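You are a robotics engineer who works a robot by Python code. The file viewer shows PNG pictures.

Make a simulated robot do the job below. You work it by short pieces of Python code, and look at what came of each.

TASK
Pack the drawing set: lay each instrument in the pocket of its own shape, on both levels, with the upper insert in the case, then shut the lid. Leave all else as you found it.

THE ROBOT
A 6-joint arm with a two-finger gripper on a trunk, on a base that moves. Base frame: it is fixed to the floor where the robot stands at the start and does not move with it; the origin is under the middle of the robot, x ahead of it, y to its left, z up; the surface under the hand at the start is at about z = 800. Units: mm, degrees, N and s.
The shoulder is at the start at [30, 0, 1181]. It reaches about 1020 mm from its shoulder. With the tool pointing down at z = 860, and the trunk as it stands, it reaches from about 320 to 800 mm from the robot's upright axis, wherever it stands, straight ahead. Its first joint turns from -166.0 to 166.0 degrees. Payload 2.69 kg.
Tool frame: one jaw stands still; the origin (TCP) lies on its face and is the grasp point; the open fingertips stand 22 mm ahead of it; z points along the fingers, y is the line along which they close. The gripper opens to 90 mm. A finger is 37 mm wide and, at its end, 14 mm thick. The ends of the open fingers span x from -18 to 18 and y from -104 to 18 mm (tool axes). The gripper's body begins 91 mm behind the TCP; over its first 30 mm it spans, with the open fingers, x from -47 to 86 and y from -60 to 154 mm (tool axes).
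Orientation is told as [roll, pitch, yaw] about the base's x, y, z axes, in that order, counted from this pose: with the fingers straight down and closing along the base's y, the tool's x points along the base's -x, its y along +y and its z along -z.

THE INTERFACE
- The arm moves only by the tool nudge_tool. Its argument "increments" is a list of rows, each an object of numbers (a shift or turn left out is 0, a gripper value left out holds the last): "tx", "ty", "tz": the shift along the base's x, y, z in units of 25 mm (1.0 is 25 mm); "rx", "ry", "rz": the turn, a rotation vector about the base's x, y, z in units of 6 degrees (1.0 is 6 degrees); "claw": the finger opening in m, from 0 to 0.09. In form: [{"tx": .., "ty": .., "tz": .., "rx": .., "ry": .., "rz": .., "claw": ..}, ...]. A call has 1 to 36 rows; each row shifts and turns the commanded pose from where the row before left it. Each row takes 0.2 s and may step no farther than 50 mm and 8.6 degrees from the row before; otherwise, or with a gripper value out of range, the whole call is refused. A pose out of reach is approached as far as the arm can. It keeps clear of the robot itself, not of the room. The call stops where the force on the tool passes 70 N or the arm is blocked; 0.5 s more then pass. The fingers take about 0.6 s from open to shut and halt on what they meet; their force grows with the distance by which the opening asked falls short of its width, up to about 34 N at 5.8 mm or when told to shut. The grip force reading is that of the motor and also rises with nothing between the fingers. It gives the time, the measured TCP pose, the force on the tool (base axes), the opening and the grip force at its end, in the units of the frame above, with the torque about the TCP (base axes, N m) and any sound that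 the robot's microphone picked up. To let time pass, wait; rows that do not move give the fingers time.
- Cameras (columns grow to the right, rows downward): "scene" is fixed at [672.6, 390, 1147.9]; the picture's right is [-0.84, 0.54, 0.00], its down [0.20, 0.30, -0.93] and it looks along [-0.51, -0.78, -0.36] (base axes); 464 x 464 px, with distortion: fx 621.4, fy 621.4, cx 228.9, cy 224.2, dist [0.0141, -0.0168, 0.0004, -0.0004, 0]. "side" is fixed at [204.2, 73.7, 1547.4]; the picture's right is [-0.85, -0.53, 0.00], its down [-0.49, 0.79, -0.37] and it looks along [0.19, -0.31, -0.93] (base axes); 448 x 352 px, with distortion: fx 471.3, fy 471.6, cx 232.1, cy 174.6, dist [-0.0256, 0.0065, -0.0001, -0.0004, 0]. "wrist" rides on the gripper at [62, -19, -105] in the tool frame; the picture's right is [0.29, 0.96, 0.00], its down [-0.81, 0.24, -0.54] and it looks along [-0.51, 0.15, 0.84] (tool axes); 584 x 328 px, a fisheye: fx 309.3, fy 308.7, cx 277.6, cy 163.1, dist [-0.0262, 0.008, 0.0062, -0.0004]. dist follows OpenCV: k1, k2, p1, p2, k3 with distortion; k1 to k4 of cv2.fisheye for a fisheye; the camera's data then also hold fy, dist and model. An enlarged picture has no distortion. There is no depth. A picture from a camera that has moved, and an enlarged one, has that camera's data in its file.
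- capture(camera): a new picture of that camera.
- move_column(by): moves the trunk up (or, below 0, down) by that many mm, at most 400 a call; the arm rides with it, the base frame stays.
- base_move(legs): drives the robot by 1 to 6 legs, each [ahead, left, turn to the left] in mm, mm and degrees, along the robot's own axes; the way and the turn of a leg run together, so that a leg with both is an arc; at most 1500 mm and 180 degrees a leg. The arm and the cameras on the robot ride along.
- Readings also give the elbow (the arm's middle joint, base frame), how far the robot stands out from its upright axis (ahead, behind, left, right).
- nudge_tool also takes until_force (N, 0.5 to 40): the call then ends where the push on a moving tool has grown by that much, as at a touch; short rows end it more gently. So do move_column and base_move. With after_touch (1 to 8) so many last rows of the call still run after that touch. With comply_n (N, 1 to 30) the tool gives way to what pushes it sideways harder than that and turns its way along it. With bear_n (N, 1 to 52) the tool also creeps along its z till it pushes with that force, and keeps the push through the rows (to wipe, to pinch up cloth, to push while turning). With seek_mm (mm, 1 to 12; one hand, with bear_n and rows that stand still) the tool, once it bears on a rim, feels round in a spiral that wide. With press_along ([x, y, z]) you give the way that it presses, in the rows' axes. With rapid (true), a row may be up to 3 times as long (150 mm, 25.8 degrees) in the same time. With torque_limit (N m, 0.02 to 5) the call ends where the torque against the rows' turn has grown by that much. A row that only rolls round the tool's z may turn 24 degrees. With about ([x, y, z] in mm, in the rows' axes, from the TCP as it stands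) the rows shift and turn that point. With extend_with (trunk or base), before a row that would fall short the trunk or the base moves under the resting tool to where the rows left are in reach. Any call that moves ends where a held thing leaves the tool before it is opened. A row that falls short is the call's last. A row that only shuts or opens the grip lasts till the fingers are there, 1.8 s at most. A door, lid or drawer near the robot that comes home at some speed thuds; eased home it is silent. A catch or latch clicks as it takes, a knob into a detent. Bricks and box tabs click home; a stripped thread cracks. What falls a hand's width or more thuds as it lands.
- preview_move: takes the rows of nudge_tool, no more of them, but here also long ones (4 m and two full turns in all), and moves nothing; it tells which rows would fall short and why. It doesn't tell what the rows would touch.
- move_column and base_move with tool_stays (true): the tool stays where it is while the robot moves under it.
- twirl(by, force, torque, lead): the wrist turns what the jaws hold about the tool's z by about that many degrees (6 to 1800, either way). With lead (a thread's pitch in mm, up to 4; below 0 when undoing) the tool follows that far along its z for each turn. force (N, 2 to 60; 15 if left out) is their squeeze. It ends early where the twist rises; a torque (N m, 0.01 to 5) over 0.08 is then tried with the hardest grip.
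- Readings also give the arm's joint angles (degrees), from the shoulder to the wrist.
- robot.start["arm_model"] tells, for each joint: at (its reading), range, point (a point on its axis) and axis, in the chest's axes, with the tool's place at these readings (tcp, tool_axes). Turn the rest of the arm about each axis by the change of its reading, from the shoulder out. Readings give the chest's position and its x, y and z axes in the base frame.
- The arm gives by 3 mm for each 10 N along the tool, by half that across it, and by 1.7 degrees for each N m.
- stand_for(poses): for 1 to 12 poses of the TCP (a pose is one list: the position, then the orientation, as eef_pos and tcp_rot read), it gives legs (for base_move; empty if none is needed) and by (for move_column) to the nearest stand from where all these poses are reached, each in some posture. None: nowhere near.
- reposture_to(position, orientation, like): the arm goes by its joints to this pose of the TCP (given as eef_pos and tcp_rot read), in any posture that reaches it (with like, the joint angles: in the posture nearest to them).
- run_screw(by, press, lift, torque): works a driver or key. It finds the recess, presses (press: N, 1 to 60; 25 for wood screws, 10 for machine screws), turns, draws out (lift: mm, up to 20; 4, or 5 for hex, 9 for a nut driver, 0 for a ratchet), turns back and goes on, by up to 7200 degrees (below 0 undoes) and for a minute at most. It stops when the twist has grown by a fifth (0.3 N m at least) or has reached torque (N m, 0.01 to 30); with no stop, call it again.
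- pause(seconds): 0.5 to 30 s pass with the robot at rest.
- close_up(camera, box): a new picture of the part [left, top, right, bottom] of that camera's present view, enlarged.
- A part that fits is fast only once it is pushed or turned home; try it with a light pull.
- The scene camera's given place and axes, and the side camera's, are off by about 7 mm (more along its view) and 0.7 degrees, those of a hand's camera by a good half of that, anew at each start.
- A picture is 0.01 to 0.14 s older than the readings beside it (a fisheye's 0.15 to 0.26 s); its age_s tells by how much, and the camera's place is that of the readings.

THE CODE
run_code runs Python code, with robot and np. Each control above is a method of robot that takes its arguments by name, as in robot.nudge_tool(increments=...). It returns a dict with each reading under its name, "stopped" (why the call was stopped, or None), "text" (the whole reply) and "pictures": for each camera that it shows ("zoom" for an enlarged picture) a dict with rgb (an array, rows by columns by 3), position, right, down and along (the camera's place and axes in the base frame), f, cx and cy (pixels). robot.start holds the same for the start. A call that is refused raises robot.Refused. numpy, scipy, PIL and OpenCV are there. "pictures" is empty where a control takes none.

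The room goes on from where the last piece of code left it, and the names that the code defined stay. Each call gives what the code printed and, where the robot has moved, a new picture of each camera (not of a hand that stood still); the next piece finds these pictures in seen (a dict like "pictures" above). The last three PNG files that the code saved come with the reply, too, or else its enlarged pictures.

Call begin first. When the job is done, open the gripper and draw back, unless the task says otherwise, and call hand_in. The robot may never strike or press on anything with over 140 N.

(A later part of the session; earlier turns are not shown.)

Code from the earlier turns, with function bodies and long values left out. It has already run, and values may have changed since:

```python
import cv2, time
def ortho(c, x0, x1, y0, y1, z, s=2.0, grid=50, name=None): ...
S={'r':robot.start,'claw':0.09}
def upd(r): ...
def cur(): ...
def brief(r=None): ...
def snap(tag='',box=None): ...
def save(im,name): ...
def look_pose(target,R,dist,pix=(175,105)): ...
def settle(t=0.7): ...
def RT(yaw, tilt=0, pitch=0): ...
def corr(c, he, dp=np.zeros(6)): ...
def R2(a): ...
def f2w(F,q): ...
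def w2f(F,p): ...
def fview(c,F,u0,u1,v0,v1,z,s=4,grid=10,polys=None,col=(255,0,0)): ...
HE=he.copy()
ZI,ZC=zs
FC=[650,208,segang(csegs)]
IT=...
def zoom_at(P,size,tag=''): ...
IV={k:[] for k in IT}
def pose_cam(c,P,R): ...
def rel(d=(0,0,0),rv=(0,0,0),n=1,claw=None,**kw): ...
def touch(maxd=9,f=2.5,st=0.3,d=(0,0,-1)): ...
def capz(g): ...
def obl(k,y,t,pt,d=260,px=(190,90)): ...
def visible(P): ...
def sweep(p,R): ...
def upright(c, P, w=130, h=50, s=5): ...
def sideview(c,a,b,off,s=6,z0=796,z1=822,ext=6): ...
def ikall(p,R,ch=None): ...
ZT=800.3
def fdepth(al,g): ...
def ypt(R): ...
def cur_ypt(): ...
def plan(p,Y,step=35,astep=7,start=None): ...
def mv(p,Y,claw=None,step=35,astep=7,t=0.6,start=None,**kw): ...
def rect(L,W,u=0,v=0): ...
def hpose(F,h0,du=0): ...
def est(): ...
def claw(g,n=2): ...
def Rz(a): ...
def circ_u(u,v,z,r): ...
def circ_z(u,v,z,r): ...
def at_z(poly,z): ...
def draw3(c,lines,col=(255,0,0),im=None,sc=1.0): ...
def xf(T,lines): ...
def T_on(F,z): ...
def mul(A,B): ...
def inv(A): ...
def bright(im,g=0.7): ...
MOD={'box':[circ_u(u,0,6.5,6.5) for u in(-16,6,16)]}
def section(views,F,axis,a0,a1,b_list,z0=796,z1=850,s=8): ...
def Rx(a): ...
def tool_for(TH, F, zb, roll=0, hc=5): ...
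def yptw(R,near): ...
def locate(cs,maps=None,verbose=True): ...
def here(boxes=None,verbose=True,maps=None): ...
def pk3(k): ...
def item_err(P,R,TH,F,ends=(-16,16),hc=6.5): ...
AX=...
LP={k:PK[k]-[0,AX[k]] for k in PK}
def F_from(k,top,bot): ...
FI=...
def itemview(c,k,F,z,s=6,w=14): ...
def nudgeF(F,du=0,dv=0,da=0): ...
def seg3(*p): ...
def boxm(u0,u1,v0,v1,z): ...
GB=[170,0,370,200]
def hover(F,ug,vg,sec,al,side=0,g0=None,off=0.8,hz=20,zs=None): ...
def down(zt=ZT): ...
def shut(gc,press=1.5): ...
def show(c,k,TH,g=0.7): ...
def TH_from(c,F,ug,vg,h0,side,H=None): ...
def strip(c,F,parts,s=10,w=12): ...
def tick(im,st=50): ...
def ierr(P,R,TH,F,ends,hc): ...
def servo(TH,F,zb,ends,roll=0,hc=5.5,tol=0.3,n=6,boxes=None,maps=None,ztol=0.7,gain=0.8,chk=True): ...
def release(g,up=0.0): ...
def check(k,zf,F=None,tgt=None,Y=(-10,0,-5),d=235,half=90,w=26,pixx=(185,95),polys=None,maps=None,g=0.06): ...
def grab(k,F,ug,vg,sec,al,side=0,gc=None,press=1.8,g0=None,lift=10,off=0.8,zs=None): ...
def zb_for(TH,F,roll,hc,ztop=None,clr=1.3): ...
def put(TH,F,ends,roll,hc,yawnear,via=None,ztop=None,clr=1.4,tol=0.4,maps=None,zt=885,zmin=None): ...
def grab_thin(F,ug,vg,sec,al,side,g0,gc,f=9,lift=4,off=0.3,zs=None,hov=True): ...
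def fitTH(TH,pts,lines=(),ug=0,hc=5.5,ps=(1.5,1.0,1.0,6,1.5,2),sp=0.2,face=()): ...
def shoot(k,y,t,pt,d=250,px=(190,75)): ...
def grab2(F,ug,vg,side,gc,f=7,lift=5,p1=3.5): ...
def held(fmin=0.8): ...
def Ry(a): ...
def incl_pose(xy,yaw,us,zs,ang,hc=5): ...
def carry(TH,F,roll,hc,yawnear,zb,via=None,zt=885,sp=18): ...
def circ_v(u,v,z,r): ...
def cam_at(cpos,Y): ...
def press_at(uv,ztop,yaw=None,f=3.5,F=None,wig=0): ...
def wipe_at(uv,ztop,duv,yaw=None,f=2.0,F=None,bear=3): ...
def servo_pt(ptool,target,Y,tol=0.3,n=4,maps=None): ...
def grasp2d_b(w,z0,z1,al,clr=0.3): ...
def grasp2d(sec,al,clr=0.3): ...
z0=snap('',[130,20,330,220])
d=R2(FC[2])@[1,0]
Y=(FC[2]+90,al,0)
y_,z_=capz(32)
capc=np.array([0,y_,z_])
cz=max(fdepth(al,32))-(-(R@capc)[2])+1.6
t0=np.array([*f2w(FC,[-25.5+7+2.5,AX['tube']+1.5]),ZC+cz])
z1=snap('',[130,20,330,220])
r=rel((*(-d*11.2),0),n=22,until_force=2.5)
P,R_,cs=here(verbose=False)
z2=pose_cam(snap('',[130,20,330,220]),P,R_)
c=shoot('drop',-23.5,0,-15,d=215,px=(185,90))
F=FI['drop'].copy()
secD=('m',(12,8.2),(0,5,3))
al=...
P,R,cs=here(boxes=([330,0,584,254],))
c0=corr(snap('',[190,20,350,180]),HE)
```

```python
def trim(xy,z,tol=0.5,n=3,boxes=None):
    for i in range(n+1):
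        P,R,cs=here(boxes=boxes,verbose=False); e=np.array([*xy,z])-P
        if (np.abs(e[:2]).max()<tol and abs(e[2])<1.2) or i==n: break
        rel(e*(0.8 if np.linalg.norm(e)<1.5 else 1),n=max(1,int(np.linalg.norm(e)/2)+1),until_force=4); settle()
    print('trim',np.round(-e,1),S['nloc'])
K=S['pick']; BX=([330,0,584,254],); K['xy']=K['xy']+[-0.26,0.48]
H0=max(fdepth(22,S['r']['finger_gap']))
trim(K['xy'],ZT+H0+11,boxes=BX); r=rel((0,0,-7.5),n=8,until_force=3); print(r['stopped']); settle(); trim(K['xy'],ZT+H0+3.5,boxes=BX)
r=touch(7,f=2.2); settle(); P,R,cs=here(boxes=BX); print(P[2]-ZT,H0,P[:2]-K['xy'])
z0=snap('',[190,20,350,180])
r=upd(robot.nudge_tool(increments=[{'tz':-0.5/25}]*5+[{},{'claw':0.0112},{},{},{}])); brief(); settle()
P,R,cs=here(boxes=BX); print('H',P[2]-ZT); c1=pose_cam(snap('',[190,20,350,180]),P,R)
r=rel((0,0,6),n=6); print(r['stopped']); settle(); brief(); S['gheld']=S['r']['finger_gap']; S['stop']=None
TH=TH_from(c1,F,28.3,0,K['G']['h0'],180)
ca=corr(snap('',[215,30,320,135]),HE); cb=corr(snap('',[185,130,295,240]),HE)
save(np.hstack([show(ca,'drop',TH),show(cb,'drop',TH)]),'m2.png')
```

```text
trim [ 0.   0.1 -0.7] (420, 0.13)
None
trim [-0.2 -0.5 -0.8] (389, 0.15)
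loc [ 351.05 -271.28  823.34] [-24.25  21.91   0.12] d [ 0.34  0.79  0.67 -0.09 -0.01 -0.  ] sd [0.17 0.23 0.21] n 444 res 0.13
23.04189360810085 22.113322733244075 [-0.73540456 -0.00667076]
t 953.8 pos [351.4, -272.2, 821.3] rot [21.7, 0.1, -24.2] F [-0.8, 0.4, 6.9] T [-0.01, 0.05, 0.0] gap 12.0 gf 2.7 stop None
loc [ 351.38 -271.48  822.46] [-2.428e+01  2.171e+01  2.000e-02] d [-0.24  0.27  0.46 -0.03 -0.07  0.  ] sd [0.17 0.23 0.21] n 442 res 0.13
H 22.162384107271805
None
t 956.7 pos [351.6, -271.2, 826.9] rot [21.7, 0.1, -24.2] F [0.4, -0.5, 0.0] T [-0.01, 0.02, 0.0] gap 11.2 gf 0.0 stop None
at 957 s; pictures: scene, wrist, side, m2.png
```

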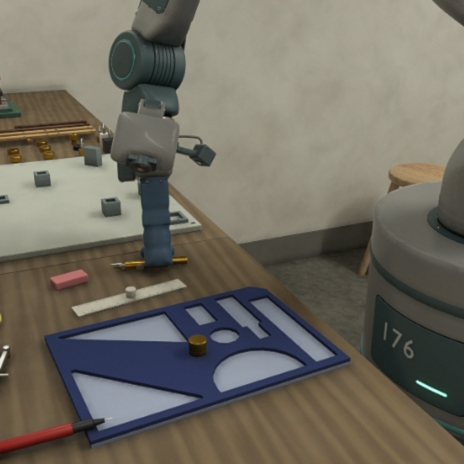

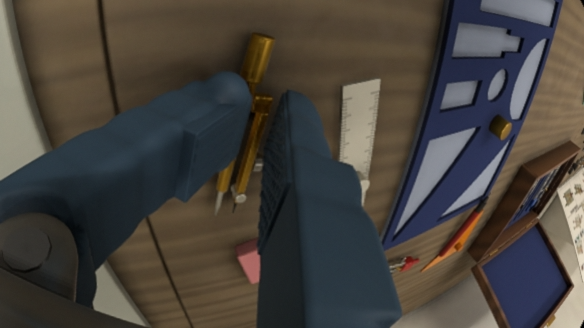

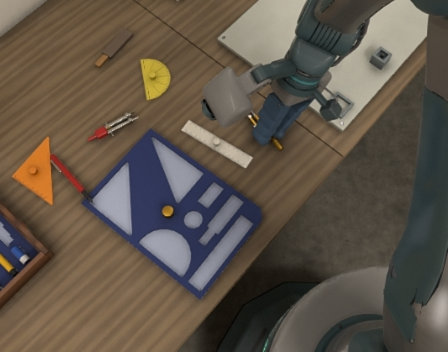

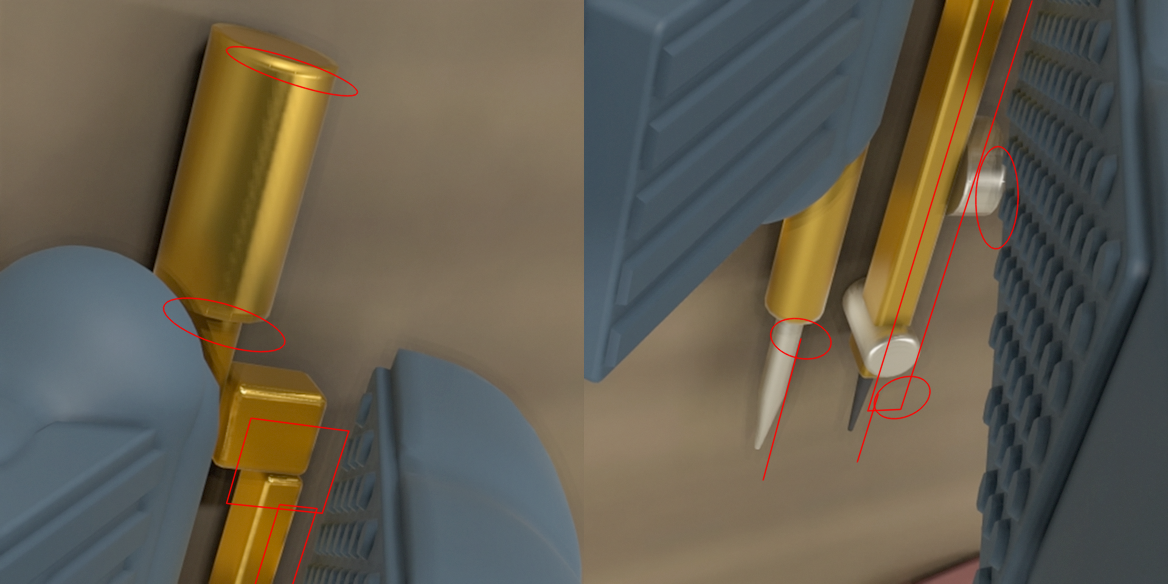

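```python
S['gheld']=None
rel((0,0,3)); claw(14.8); settle()
H0=max(fdepth(22,S['r']['finger_gap']))
trim(K['xy']+R2(F[2])@[0,0.5],ZT+H0+3.5,boxes=BX)
r=touch(7,f=2.2); settle(); P,R,cs=here(boxes=BX); print(P[2]-ZT,H0,P[:2]-K['xy'])
r=rel((0,0,-2.5),n=5); settle(); brief(); P,R,cs=here(boxes=BX); print('H pressed',P[2]-ZT)
r=upd(robot.nudge_tool(increments=[{'tz':-0.5/25},{},{'claw':0.0095},{},{},{}])); brief(); settle()
P,R,cs=here(boxes=BX); print('H',P[2]-ZT); c1=pose_cam(snap('',[190,20,350,180]),P,R)
r=rel((0,0,6),n=6); print(r['stopped']); settle(); brief(); S['gheld']=S['r']['finger_gap']; S['stop']=None
TH=TH_from(c1,F,28.3,0,K['G']['h0'],180)
ca=corr(snap('',[215,30,320,135]),HE); cb=corr(snap('',[185,130,295,240]),HE)
save(np.hstack([show(ca,'drop',TH),show(cb,'drop',TH)]),'m2.png')
```

```text
trim [-0.1 -0.2  0.3] (444, 0.16)
loc [ 350.45 -271.76  823.14] [-2.423e+01  2.166e+01  1.000e-02] d [ 0.37  0.24 -0.13 -0.04 -0.07 -0.02] sd [0.17 0.23 0.21] n 443 res 0.15
22.837005261089416 21.658521070401846 [-1.3295184  -0.48984269]
t 966.1 pos [349.9, -272.5, 821.8] rot [21.4, 0.1, -24.2] F [-2.3, -0.2, 7.1] T [-0.2, 0.03, -0.03] gap 14.3 gf 0.0 stop None
loc [ 350.48 -271.96  822.45] [-24.24  21.39  -0.04] d [ 0.19  0.37  0.73 -0.05 -0.03  0.02] sd [0.17 0.23 0.2 ] n 391 res 0.13
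H pressed 22.147303920783656
t 967.5 pos [349.9, -273.8, 822.0] rot [21.9, 0.1, -24.2] F [-2.3, -0.7, 9.2] T [-0.07, 0.07, -0.02] gap 11.0 gf 7.3 stop None
loc [ 350.43 -273.04  822.51] [-24.29  21.79   0.  ] d [ 0.77  0.07  0.48 -0.03 -0.06  0.01] sd [0.17 0.23 0.2 ] n 419 res 0.13
H 22.20690101119385
stopped in row 6: the held thing left the tool; the commanded pose is now the measured one
t 970.8 pos [351.2, -272.3, 824.0] rot [22.0, 0.1, -24.2] F [0.1, 0.3, 0.0] T [-0.01, 0.01, -0.01] gap 8.7 gf 0.1 stop None
at 971 s; pictures: scene, wrist, side, m2.png
```

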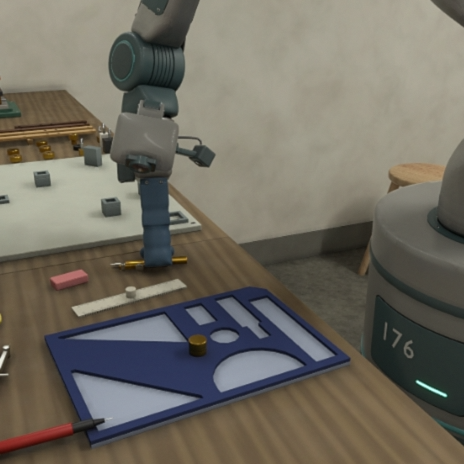

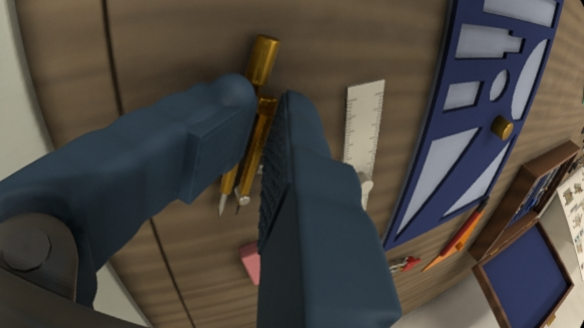

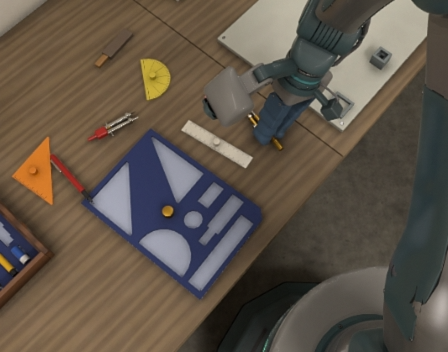

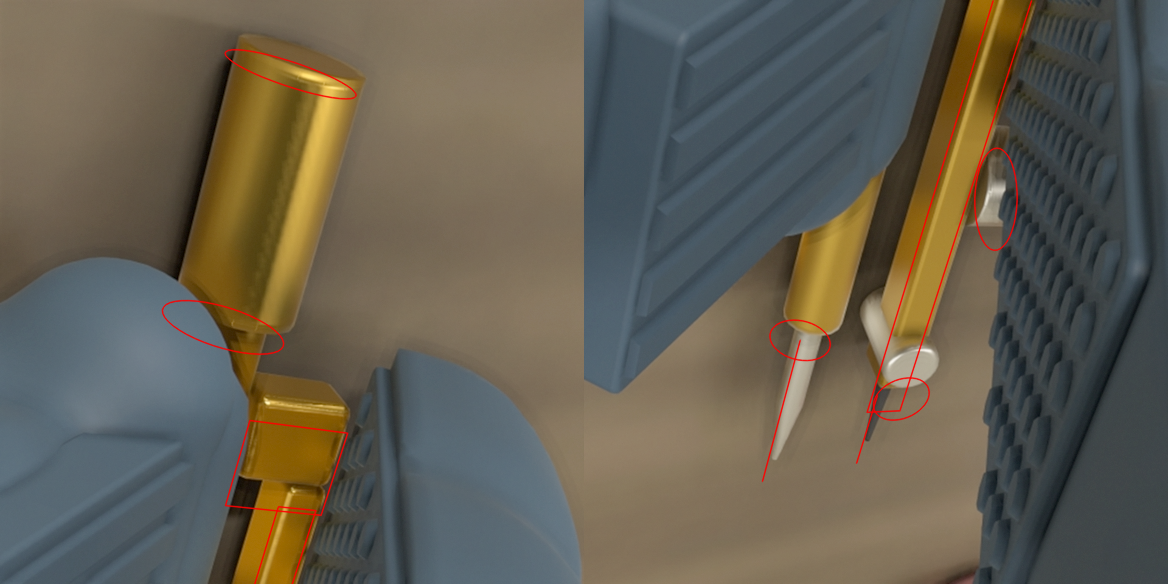

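```python
S['gheld']=None; S['stop']=None
rel((0,0,14),n=4); settle(); claw(18); claw(13.6); settle()
mv([*cur()[0][:2],ZT+37],[F[2]+180,19.5]); P,R,cs=here(boxes=BX)
c0=pose_cam(snap('',[190,20,350,180]),P,R); c0['rgb']=bright(c0['rgb'])
save(np.hstack([draw3(c0,xf(T_on(F,ZT),MOD['drop'])),fview(c0,F,-5,68,-22,12,ZT+5,8,5,[LP['drop']])]),'m1.png'); brief()
```

```text
loc [ 350.9  -273.12  838.93] [-23.8   19.41   0.55] d [-0.38  0.71  0.53 -0.05 -0.08  0.03] sd [0.18 0.22 0.23] n 450 res 0.14
t 976.5 pos [351.3, -273.7, 837.7] rot [19.4, -0.5, -23.8] F [-0.2, 0.5, -0.8] T [0.02, -0.01, 0.0] gap 14.0 gf 0.0 stop None
at 977 s; pictures: scene, wrist, side, m1.png
```

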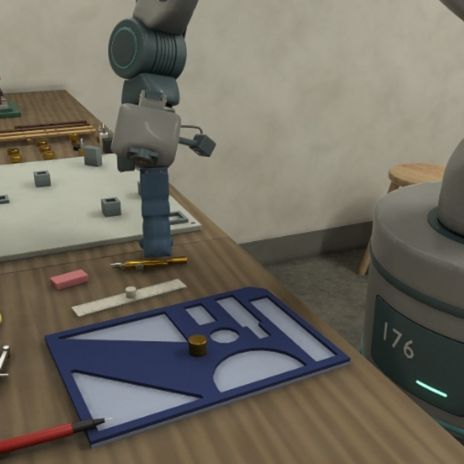

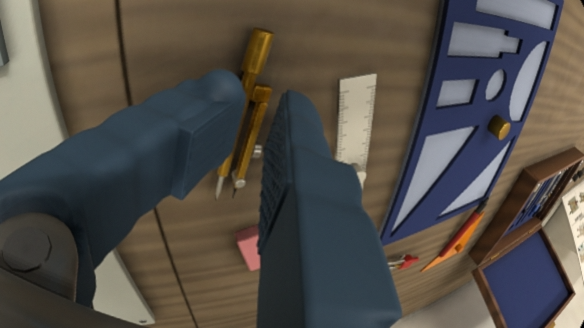

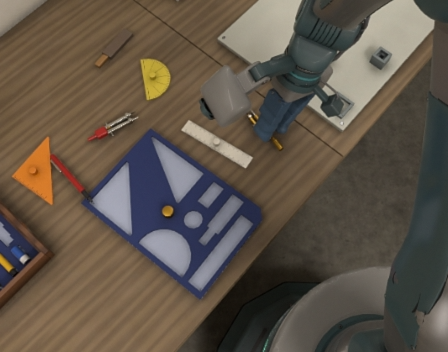

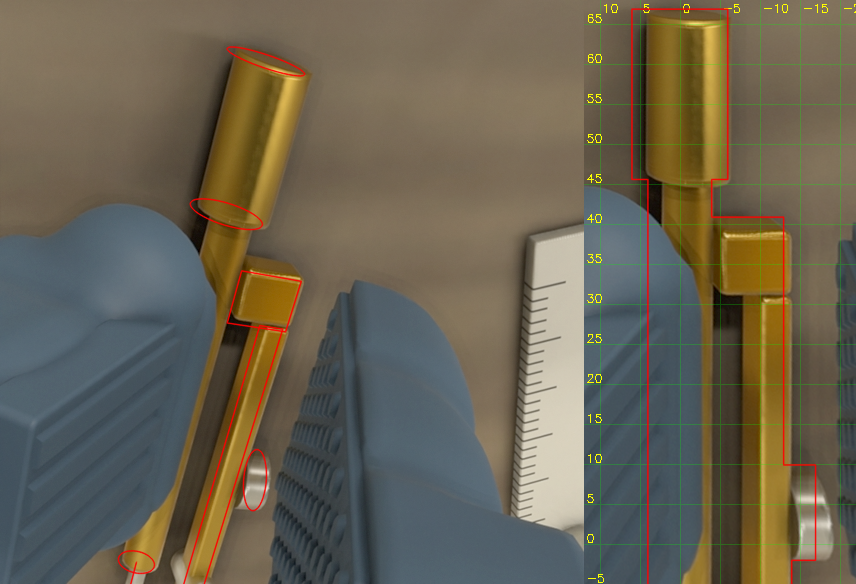

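```python
F=nudgeF(F,0,-0.9); Fg=np.array([*f2w(F,[28.6,0]),F[2]+180]); xy=f2w(Fg,[0,7.5-0.2]); K['xy']=xy; K['G']['h0']=-7.5
rel((0,0,0),(0,0,0)); P,R,cs=here(boxes=BX,verbose=False); mv([*xy,ZT+33],[F[2]+180,19.5,0],start=(P,R),step=3)
trim(xy,ZT+32,boxes=BX); r=rel((0,0,-6.5),n=8,until_force=3); print(r['stopped']); settle(); trim(xy,ZT+25,boxes=BX)
r=touch(7,f=2.2); settle(); P,R,cs=here(boxes=BX); print('H',P[2]-ZT,P[:2]-xy); brief()
r=rel((0,0,-4),n=8); settle(); brief(); P,R,cs=here(boxes=BX); print('H pressed',P[2]-ZT)
c1=pose_cam(snap('',[190,20,350,180]),P,R); c1['rgb']=bright(c1['rgb'])
save(draw3(c1,xf(T_on(F,ZT),MOD['drop'])),'m1.png')
```

```text
trim [ 0.   0.5 -0.3] (442, 0.13)
None
trim [ 0.2  1.2 -0.2] (383, 0.15)
loc [ 352.59 -270.15  821.79] [-2.43e+01  1.95e+01 -1.00e-02] d [ 0.09  0.84  0.09 -0.02 -0.05  0.02] sd [0.17 0.23 0.21] n 439 res 0.17
H 21.48570016535905 [0.31286782 0.32634   ]
t 990.2 pos [353.2, -270.8, 821.3] rot [19.5, 0.1, -24.3] F [-0.1, 1.4, 1.3] T [0.05, -0.01, 0.02] gap 14.0 gf 0.1 stop None
t 992.6 pos [353.0, -270.7, 821.0] rot [19.8, 0.0, -24.3] F [2.9, 1.7, 11.2] T [0.06, -0.01, 0.0] gap 14.0 gf 0.1 stop None
loc [ 352.59 -269.55  820.98] [-24.33  19.68   0.1 ] d [-0.2   0.8   0.88 -0.12 -0.04  0.03] sd [0.17 0.22 0.21] n 433 res 0.17
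H pressed 20.681588291148273
at 993 s; pictures: scene, wrist, side, m1.png
```

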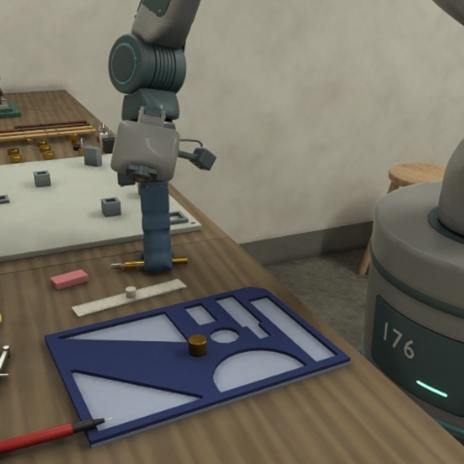

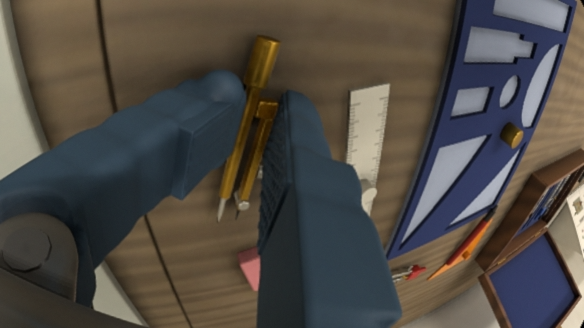

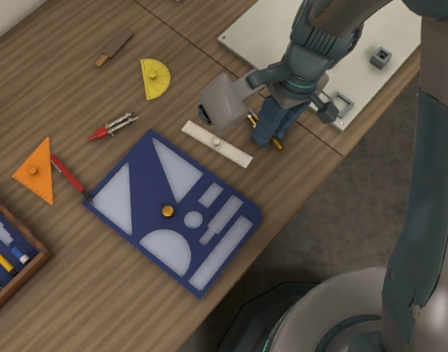

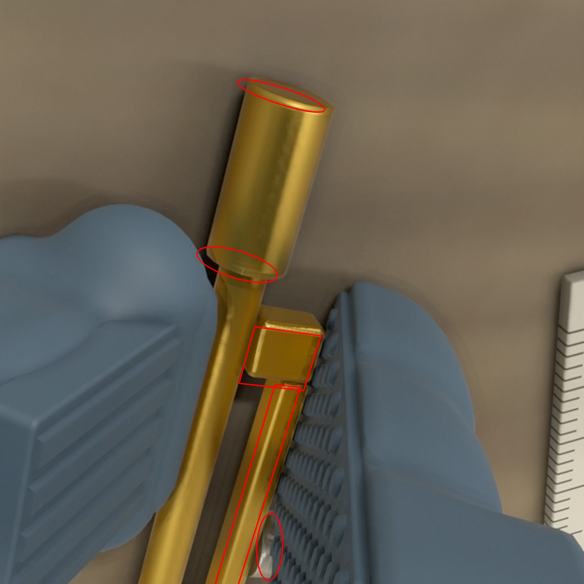

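```python
claw(10.2,3); brief(); settle()
P,R,cs=here(boxes=BX); print('H',P[2]-ZT); c1=pose_cam(snap('',[190,20,350,180]),P,R)
r=rel((0,0,8),n=8); print(r['stopped']); settle(); brief(); S['gheld']=S['r']['finger_gap']; S['stop']=None
TH=TH_from(c1,F,28.3,0,K['G']['h0'],180)
ca=corr(snap('',[215,30,320,135]),HE); cb=corr(snap('',[185,130,295,240]),HE)
save(np.hstack([show(ca,'drop',TH),show(cb,'drop',TH)]),'m2.png')
```

```text
t 993.8 pos [351.3, -271.0, 821.3] rot [19.6, 0.4, -24.4] F [0.2, 0.0, 13.1] T [-0.07, 0.05, 0.0] gap 10.7 gf 12.4 stop None
loc [ 351.98 -271.    822.13] [-24.36  19.57  -0.31] d [ 0.51  0.32 -0.16 -0.06 -0.04  0.02] sd [0.17 0.23 0.21] n 440 res 0.15
H 21.83054749674534
stopped in row 7: the held thing left the tool; the commanded pose is now the measured one
t 996.9 pos [352.3, -270.1, 823.5] rot [19.3, 0.5, -24.2] F [-1.0, -0.4, 6.9] T [-0.03, 0.13, 0.02] gap 8.6 gf 0.0 stop None
at 997 s; pictures: scene, wrist, side, m2.png
```

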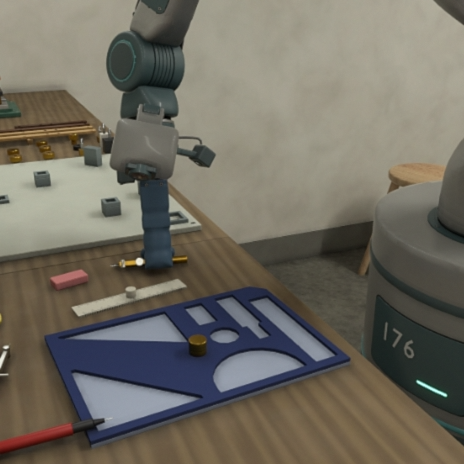

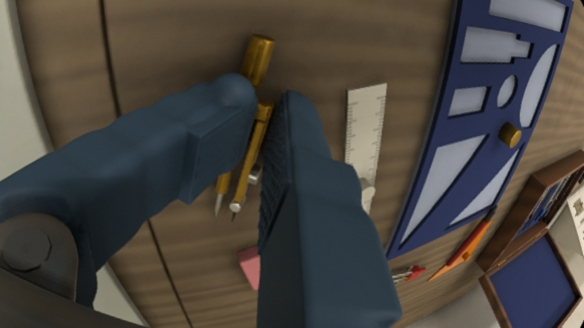

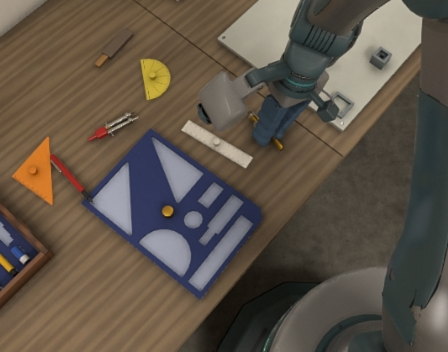

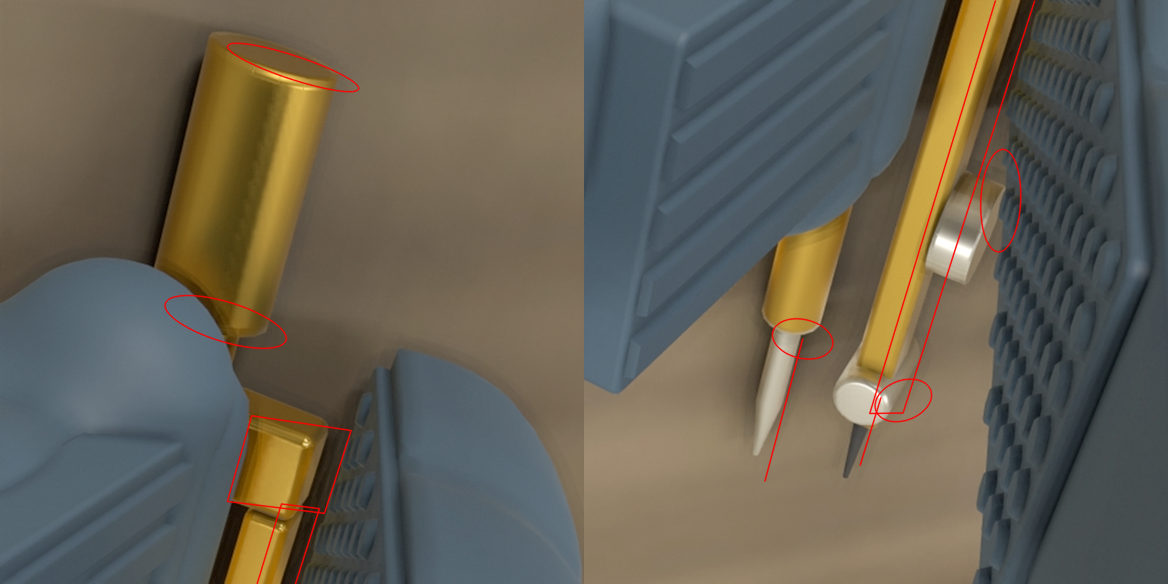

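```python
S['gheld']=None; S['stop']=None
rel((0,0,1.5),n=3); settle(); claw(15); settle(); rel((0,0,12),n=6); rel((0,0,40),n=2); settle()
c=shoot('drop',-23.5,0,-15,d=215,px=(185,90))
im1=fview(c,F,-40,72,-22,14,ZT+5,6,5,[LP['drop']])
Fs=np.array([694,-290.5,88.2])   # u toward the handle, origin at the pad's middle
Fe=np.array([465.5,-289,2.0])
im2=fview(IV['sand'][0],Fs,-45,67,-18,18,ZT+8,6,5,[rect(69,22),rect(28,12,48.5)])
im3=fview(IV['eraser'][0],Fe,-56,56,-18,18,ZT+10,6,5,[rect(42,20)])
save(np.hstack([im1,im2,im3]),'m1.png')
mv([600,-280,900],[-60,5]); 
hover(Fs,3,0,('b',22,0,8),13,-180,zs=880,g0=25,off=0.3)
```

```text
{'g': 21.3, 'H': 21.9, 'h0': -7.8, 'beta': 0.0, 'cz': 7.7, 'cf': 0.5, 'cm': 0.3} g0 25
at 1012 s; pictures: scene, wrist, side, m1.png
```

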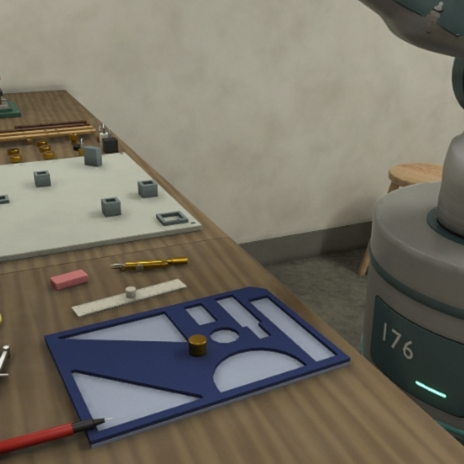

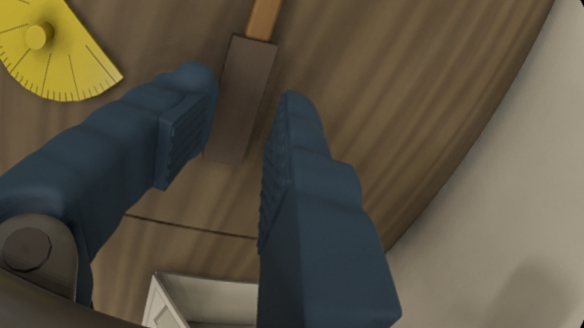

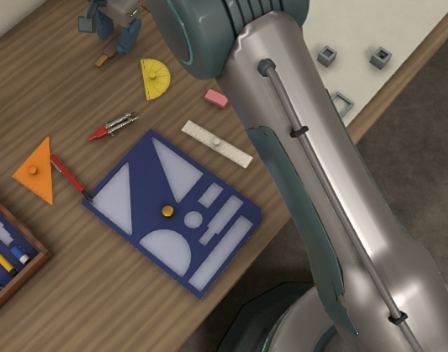

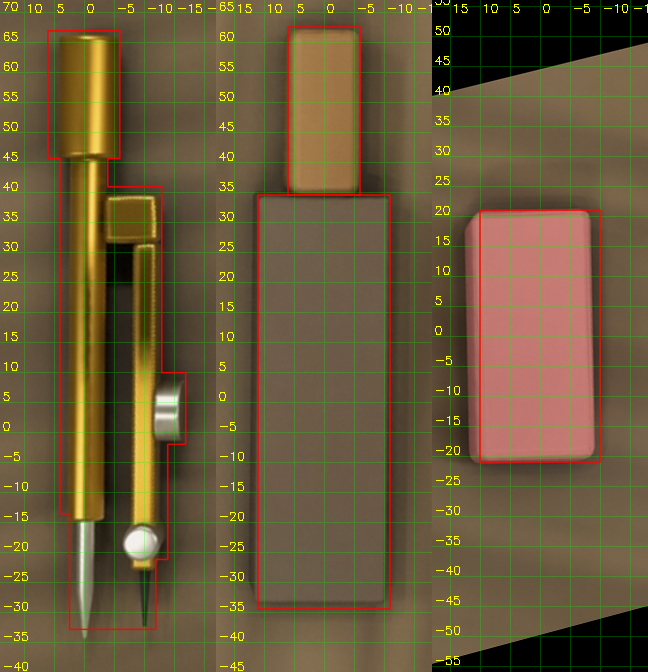

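```python
def pick_here(gc,press=1.2,lift=10):
    K=S['pick']; S['gheld']=None; S['stop']=None
    down(); shut(gc,press); c1=corr(snap('',GB),HE); print('H at grip',round(c1['P'][2]-ZT,1))
    r=rel((0,0,lift),n=5); print(r['stopped']); settle(); brief(); S['gheld']=S['r']['finger_gap']; S['stop']=r['stopped']; held()
    return c1
def set_down(TH,F,yawnear,gopen,zb=ZT,zt=865,via=None,roll=0,hc=4,sp=25):
    T=tool_for(TH,F,zb+4,roll,hc); Y=yptw(T[1],yawnear)
    mv([*cur()[0][:2],zt],cur_ypt(),step=12); held()
    if via is not None: mv([*via,zt],Y,step=sp,astep=6); held()
    mv([*T[0][:2],zt],Y,step=sp,astep=6); held(); mv(T[0],Y,step=10); held()
    r=touch(8,f=2.0,st=0.4); settle(); brief(); S['gheld']=None
    release(gopen,0.8); rel((0,0,6),n=3); rel((0,0,35),n=2); settle()
c1=pick_here(17.5)
TH=TH_from(c1,Fs,3,0,S['pick']['G']['h0'],-180)
Fs2=np.array([386,130,-90.])
set_down(TH,Fs2,90,25,via=(560,-120))
```

```text
touch True H 23.6 expected 23.5 xy err [0.5 0.1] F [0.0, 0.3, -0.2]
t 1019.8 pos [702.6, -287.1, 823.5] rot [13.3, 0.2, -91.8] F [-0.6, 0.6, 3.1] T [-0.01, 0.02, -0.01] gap 19.8 gf 16.0 stop None
H at grip 23.4
None
t 1022.6 pos [703.2, -286.4, 832.7] rot [13.3, 0.2, -91.7] F [0.5, 0.1, 0.1] T [0.01, 0.0, 0.01] gap 19.8 gf 16.2 stop None
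t 1041.3 pos [376.8, 128.4, 824.1] rot [13.1, 0.1, 90.2] F [0.5, 0.5, 1.3] T [-0.04, 0.0, -0.02] gap 19.8 gf 16.1 stop None
t 1042.4 pos [376.8, 128.7, 824.5] rot [13.1, 0.1, 90.2] F [0.4, 0.8, 0.0] T [-0.02, 0.01, 0.01] gap 25.3 gf 0.1 stop None
at 1046 s; pictures: scene, wrist, side, 1643_zoom.png
```

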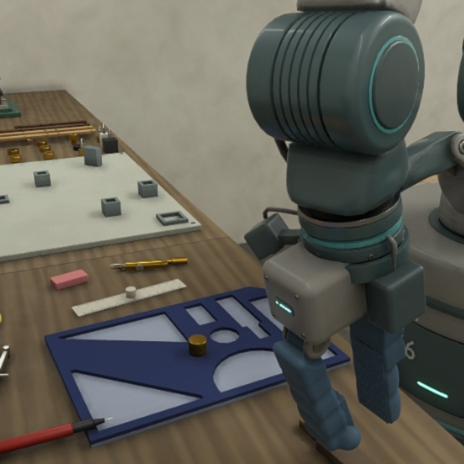

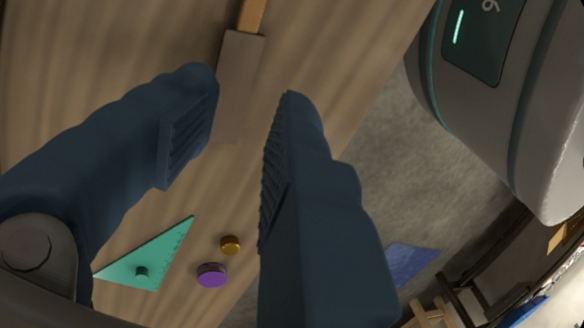

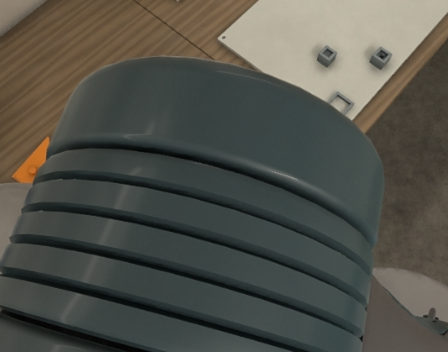

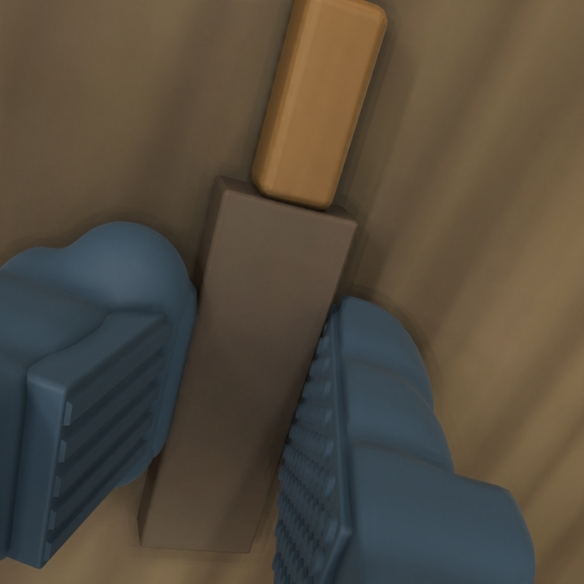

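```python
import inspect
print(cur_ypt(), cur()[0])
print(list(S.keys()))
print(list(MOD.keys()))
print({k:np.round(v,1) for k,v in FI.items()})
print(IT)
```

```text
[90.2 13.4 -0.1] [377.6 128.  865.2]
['r', 'claw', 'P', 'R', 'cs', 'stop', 'nloc', 'sd', 'pick', 'gheld']
['box', 'compass', 'dividers', 'red', 'bar', 'nib', 'tube', 'drop']
{'compass': array([396.3, 115. , 189.8]), 'dividers': array([477.5, 395.5,   5.3]), 'green': array([732.5, 367.8,  -7.5]), 'red': array([ 583. , -337.3,  -19.7]), 'bar': array([ 723.3, -118.3, -105.7]), 'nib': array([ 249.4, -216.5,  112. ]), 'bow': array([ 579.3, -166.1,   64. ]), 'tube': array([ 253.9, -141.1,  118.9]), 'drop': array([ 375.1, -289.6,  156.1])}
{'compass': (395, 115, 170), 'box': (465, 187, 70), 'gtri': (430, 290, 140), 'purple': (360, 300, 70), 'brass': (355, 255, 60), 'dividers': (460, 385, 160), 'green': (730, 360, 170), 'otri': (640, -10, 140), 'bar': (725, -95, 140), 'sand': (690, -280, 120), 'bow': (588, -140, 120), 'prot': (590, -262, 120), 'red': (600, -25, 190), 'eraser': (465, -290, 70), 'ruler': (415, -212, 160), 'drop': (358, -283, 125), 'tube': (280, -192, 70), 'nib': (268, -268, 75)}
at 1046 s; pictures: none, as the robot has not moved
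```

```python
a=robot.capture(camera='side')['pictures']['side']['rgb']; b=robot.capture(camera='scene')['pictures']['scene']['rgb']
save(cv2.resize(a,None,fx=2,fy=2,interpolation=cv2.INTER_CUBIC),'a.png'); save(cv2.resize(b,None,fx=2,fy=2,interpolation=cv2.INTER_CUBIC),'b.png')
```

```text
at 1046 s; pictures: a.png, b.png
```

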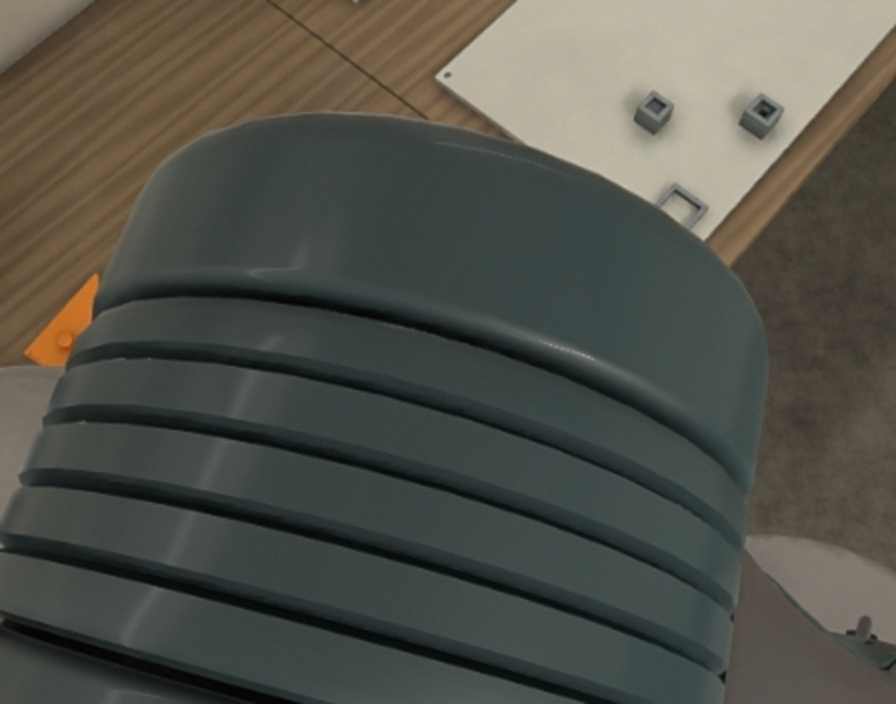

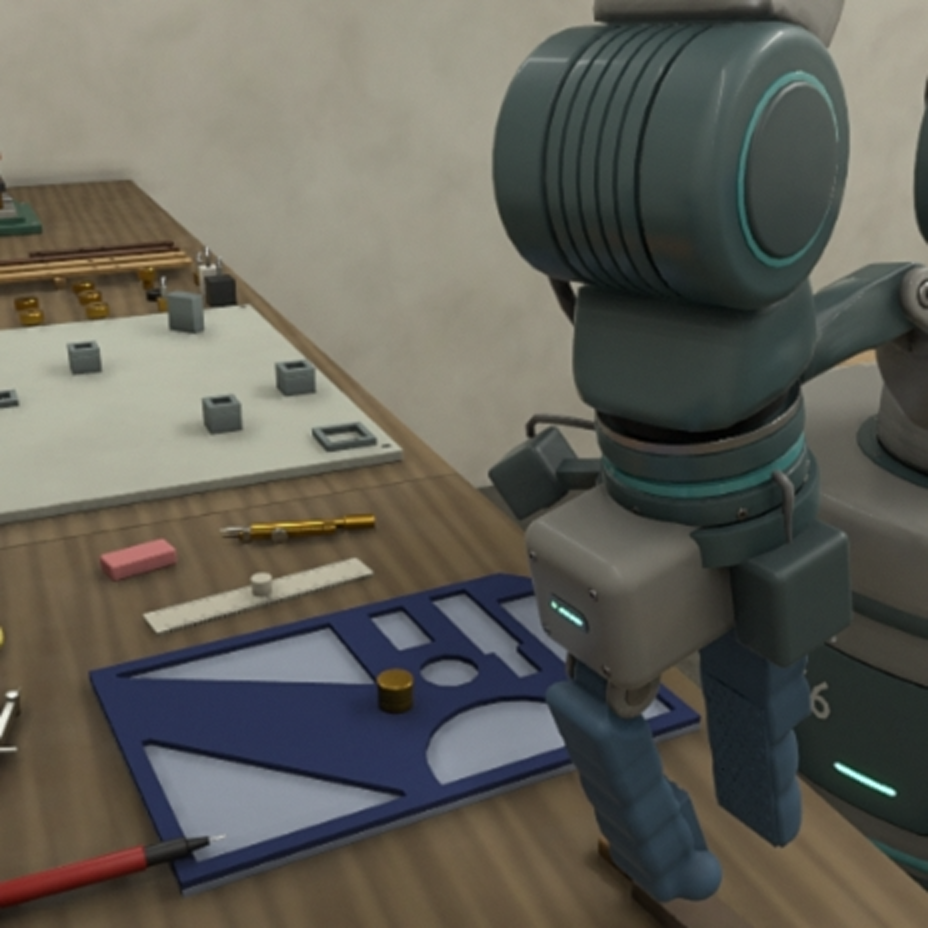

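```python
mv([385,100,960],[40,5,0],claw=0.045)
Y=[0,0,-8]; p=look_pose([470,170,804],RT(*Y),330,(215,100)); print(p)
mv(p,Y)
c=corr(snap(),HE); save(cv2.resize(bright(c['rgb'],.8),None,fx=2,fy=2,interpolation=cv2.INTER_CUBIC),'a.png')
c=corr(zoom_at([430,130,806],200),HE); c['rgb']=bright(c['rgb'],.8)
save(ortho(c,340,520,40,220,808,s=4,grid=20),'b.png')
print(Fe,Fs2)
```

```text
[ 433.07389615  219.18984118 1009.52143871]
[ 465.5 -289.     2. ] [386. 130. -90.]
at 1051 s; pictures: scene, wrist, side, a.png, b.png
```

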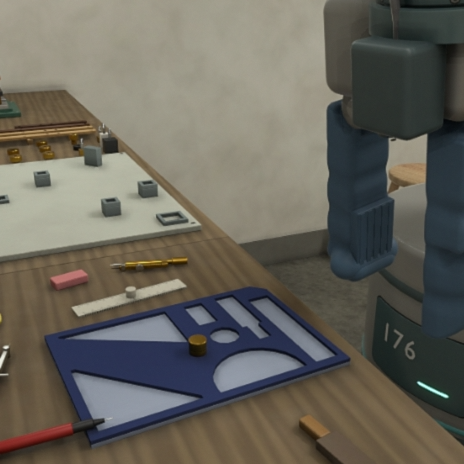

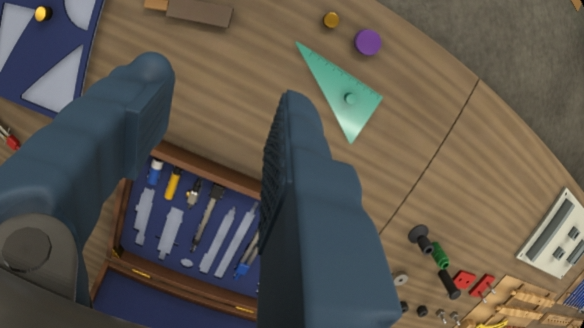

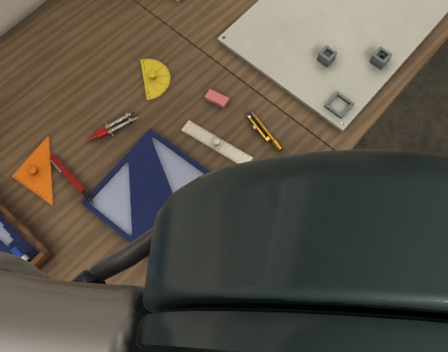

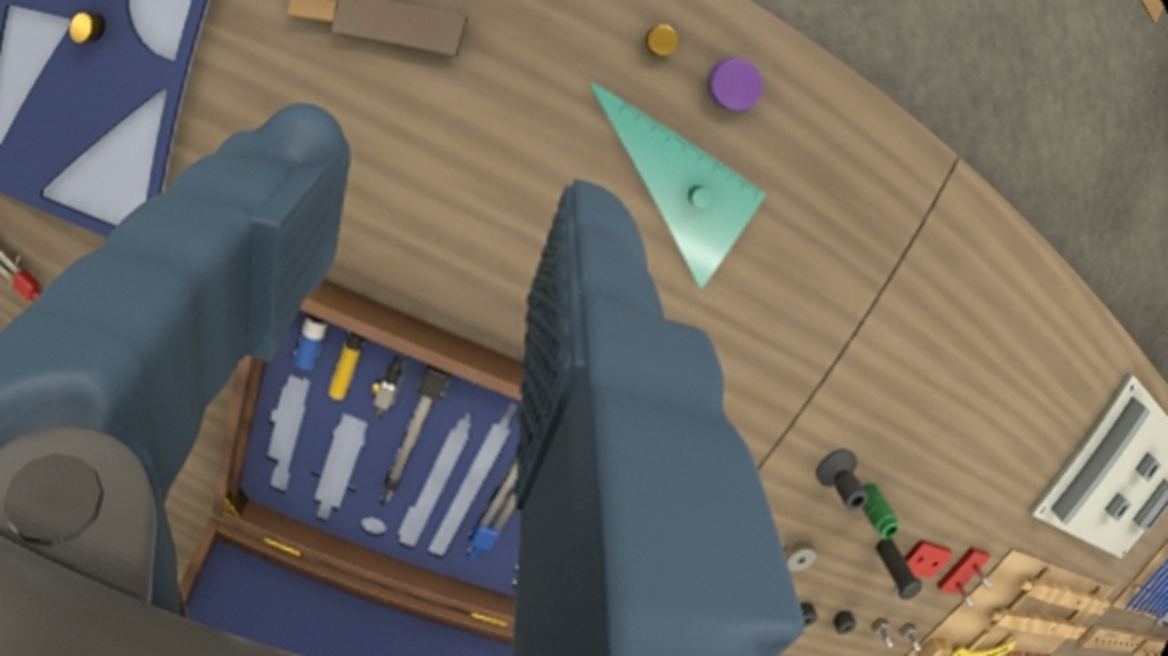

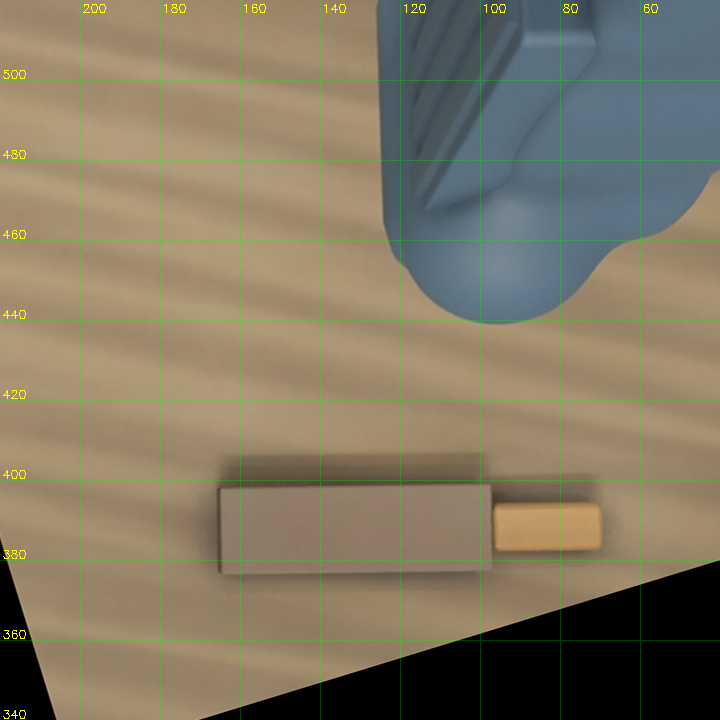

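```python
mv([440,-100,960],[2,8,0])
hover(Fe,0,0,('b',20,0,10),14,0,g0=26,off=1.5,zs=920,hz=25)
c=corr(zoom_at([*Fe[:2],806],90),HE); c['rgb']=bright(c['rgb'],.8)
save(fview(c,Fe,-35,35,-35,35,810.3,10,10,[np.array([[-21,-10],[21,-10],[21,10],[-21,10.]])],(0,255,255)),'a.png')
```

```text
{'g': 19.7, 'H': 21.6, 'h0': -7.1, 'beta': 0.0, 'cz': 7.8, 'cf': 0.3, 'cm': 0.4} g0 26
at 1059 s; pictures: scene, wrist, side, a.png
```

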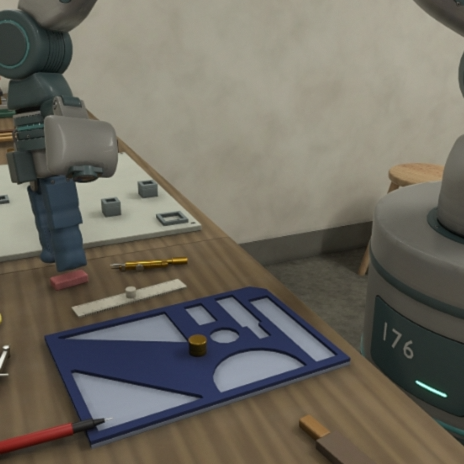

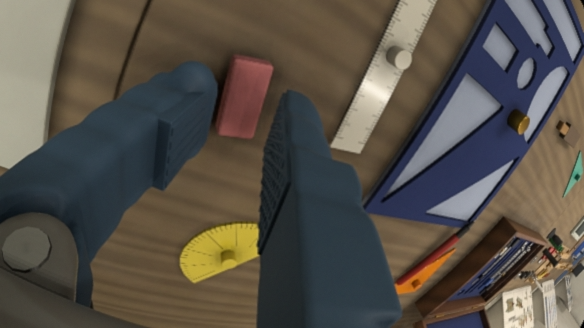

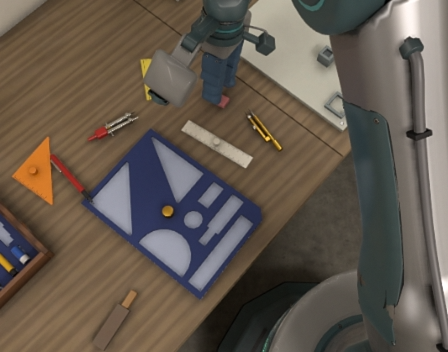

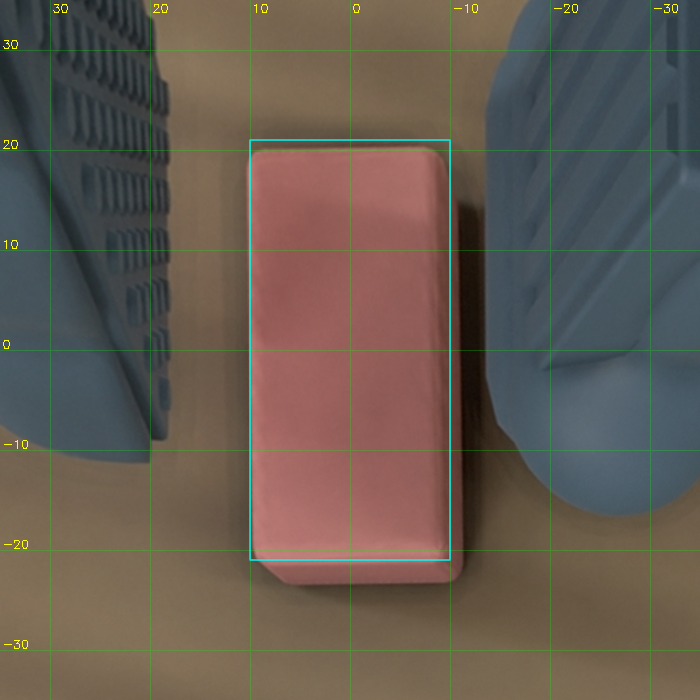

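```python
c1=pick_here(16.5,lift=12)
TH=TH_from(c1,Fe,0,0,S['pick']['G']['h0'],0)
Fe2=np.array([457,130,90.])
set_down(TH,Fe2,90,25,zt=870,via=[470,-60])
S['gheld']=None;S['stop']=None
Y=[20,0,-8]; p=look_pose([425,130,806],RT(*Y),220,(200,75)); print(p); mv(p,Y,claw=0.06)
c=corr(zoom_at([425,130,806],130),HE); c['rgb']=bright(c['rgb'],.8)
save(ortho(c,360,490,60,190,809,s=6,grid=10),'b.png')
```

```text
touch True H 24.3 expected 24.1 xy err [0.6 1.5] F [-0.7, 0.4, 1.3]
t 1066.2 pos [465.8, -278.4, 822.4] rot [14.2, 0.1, 1.7] F [-0.3, 0.8, 1.4] T [0.05, -0.02, 0.02] gap 18.6 gf 12.2 stop None
H at grip 22.6
None
t 1068.9 pos [466.1, -279.2, 835.5] rot [14.2, 0.0, 1.8] F [-0.3, -0.3, -0.3] T [0.0, 0.03, 0.0] gap 18.6 gf 12.4 stop None
t 1083.4 pos [447.3, 128.8, 824.7] rot [14.2, 0.3, 90.0] F [-0.5, -0.1, 1.3] T [0.02, 0.01, -0.03] gap 17.8 gf 11.0 stop None
t 1084.4 pos [448.2, 131.2, 827.0] rot [14.3, 0.2, 90.0] F [0.0, -0.4, -0.1] T [0.02, -0.03, -0.04] gap 25.3 gf 0.1 stop None
[411.90383668 182.55051621 907.02288994]
at 1091 s; pictures: scene, wrist, side, b.png
```

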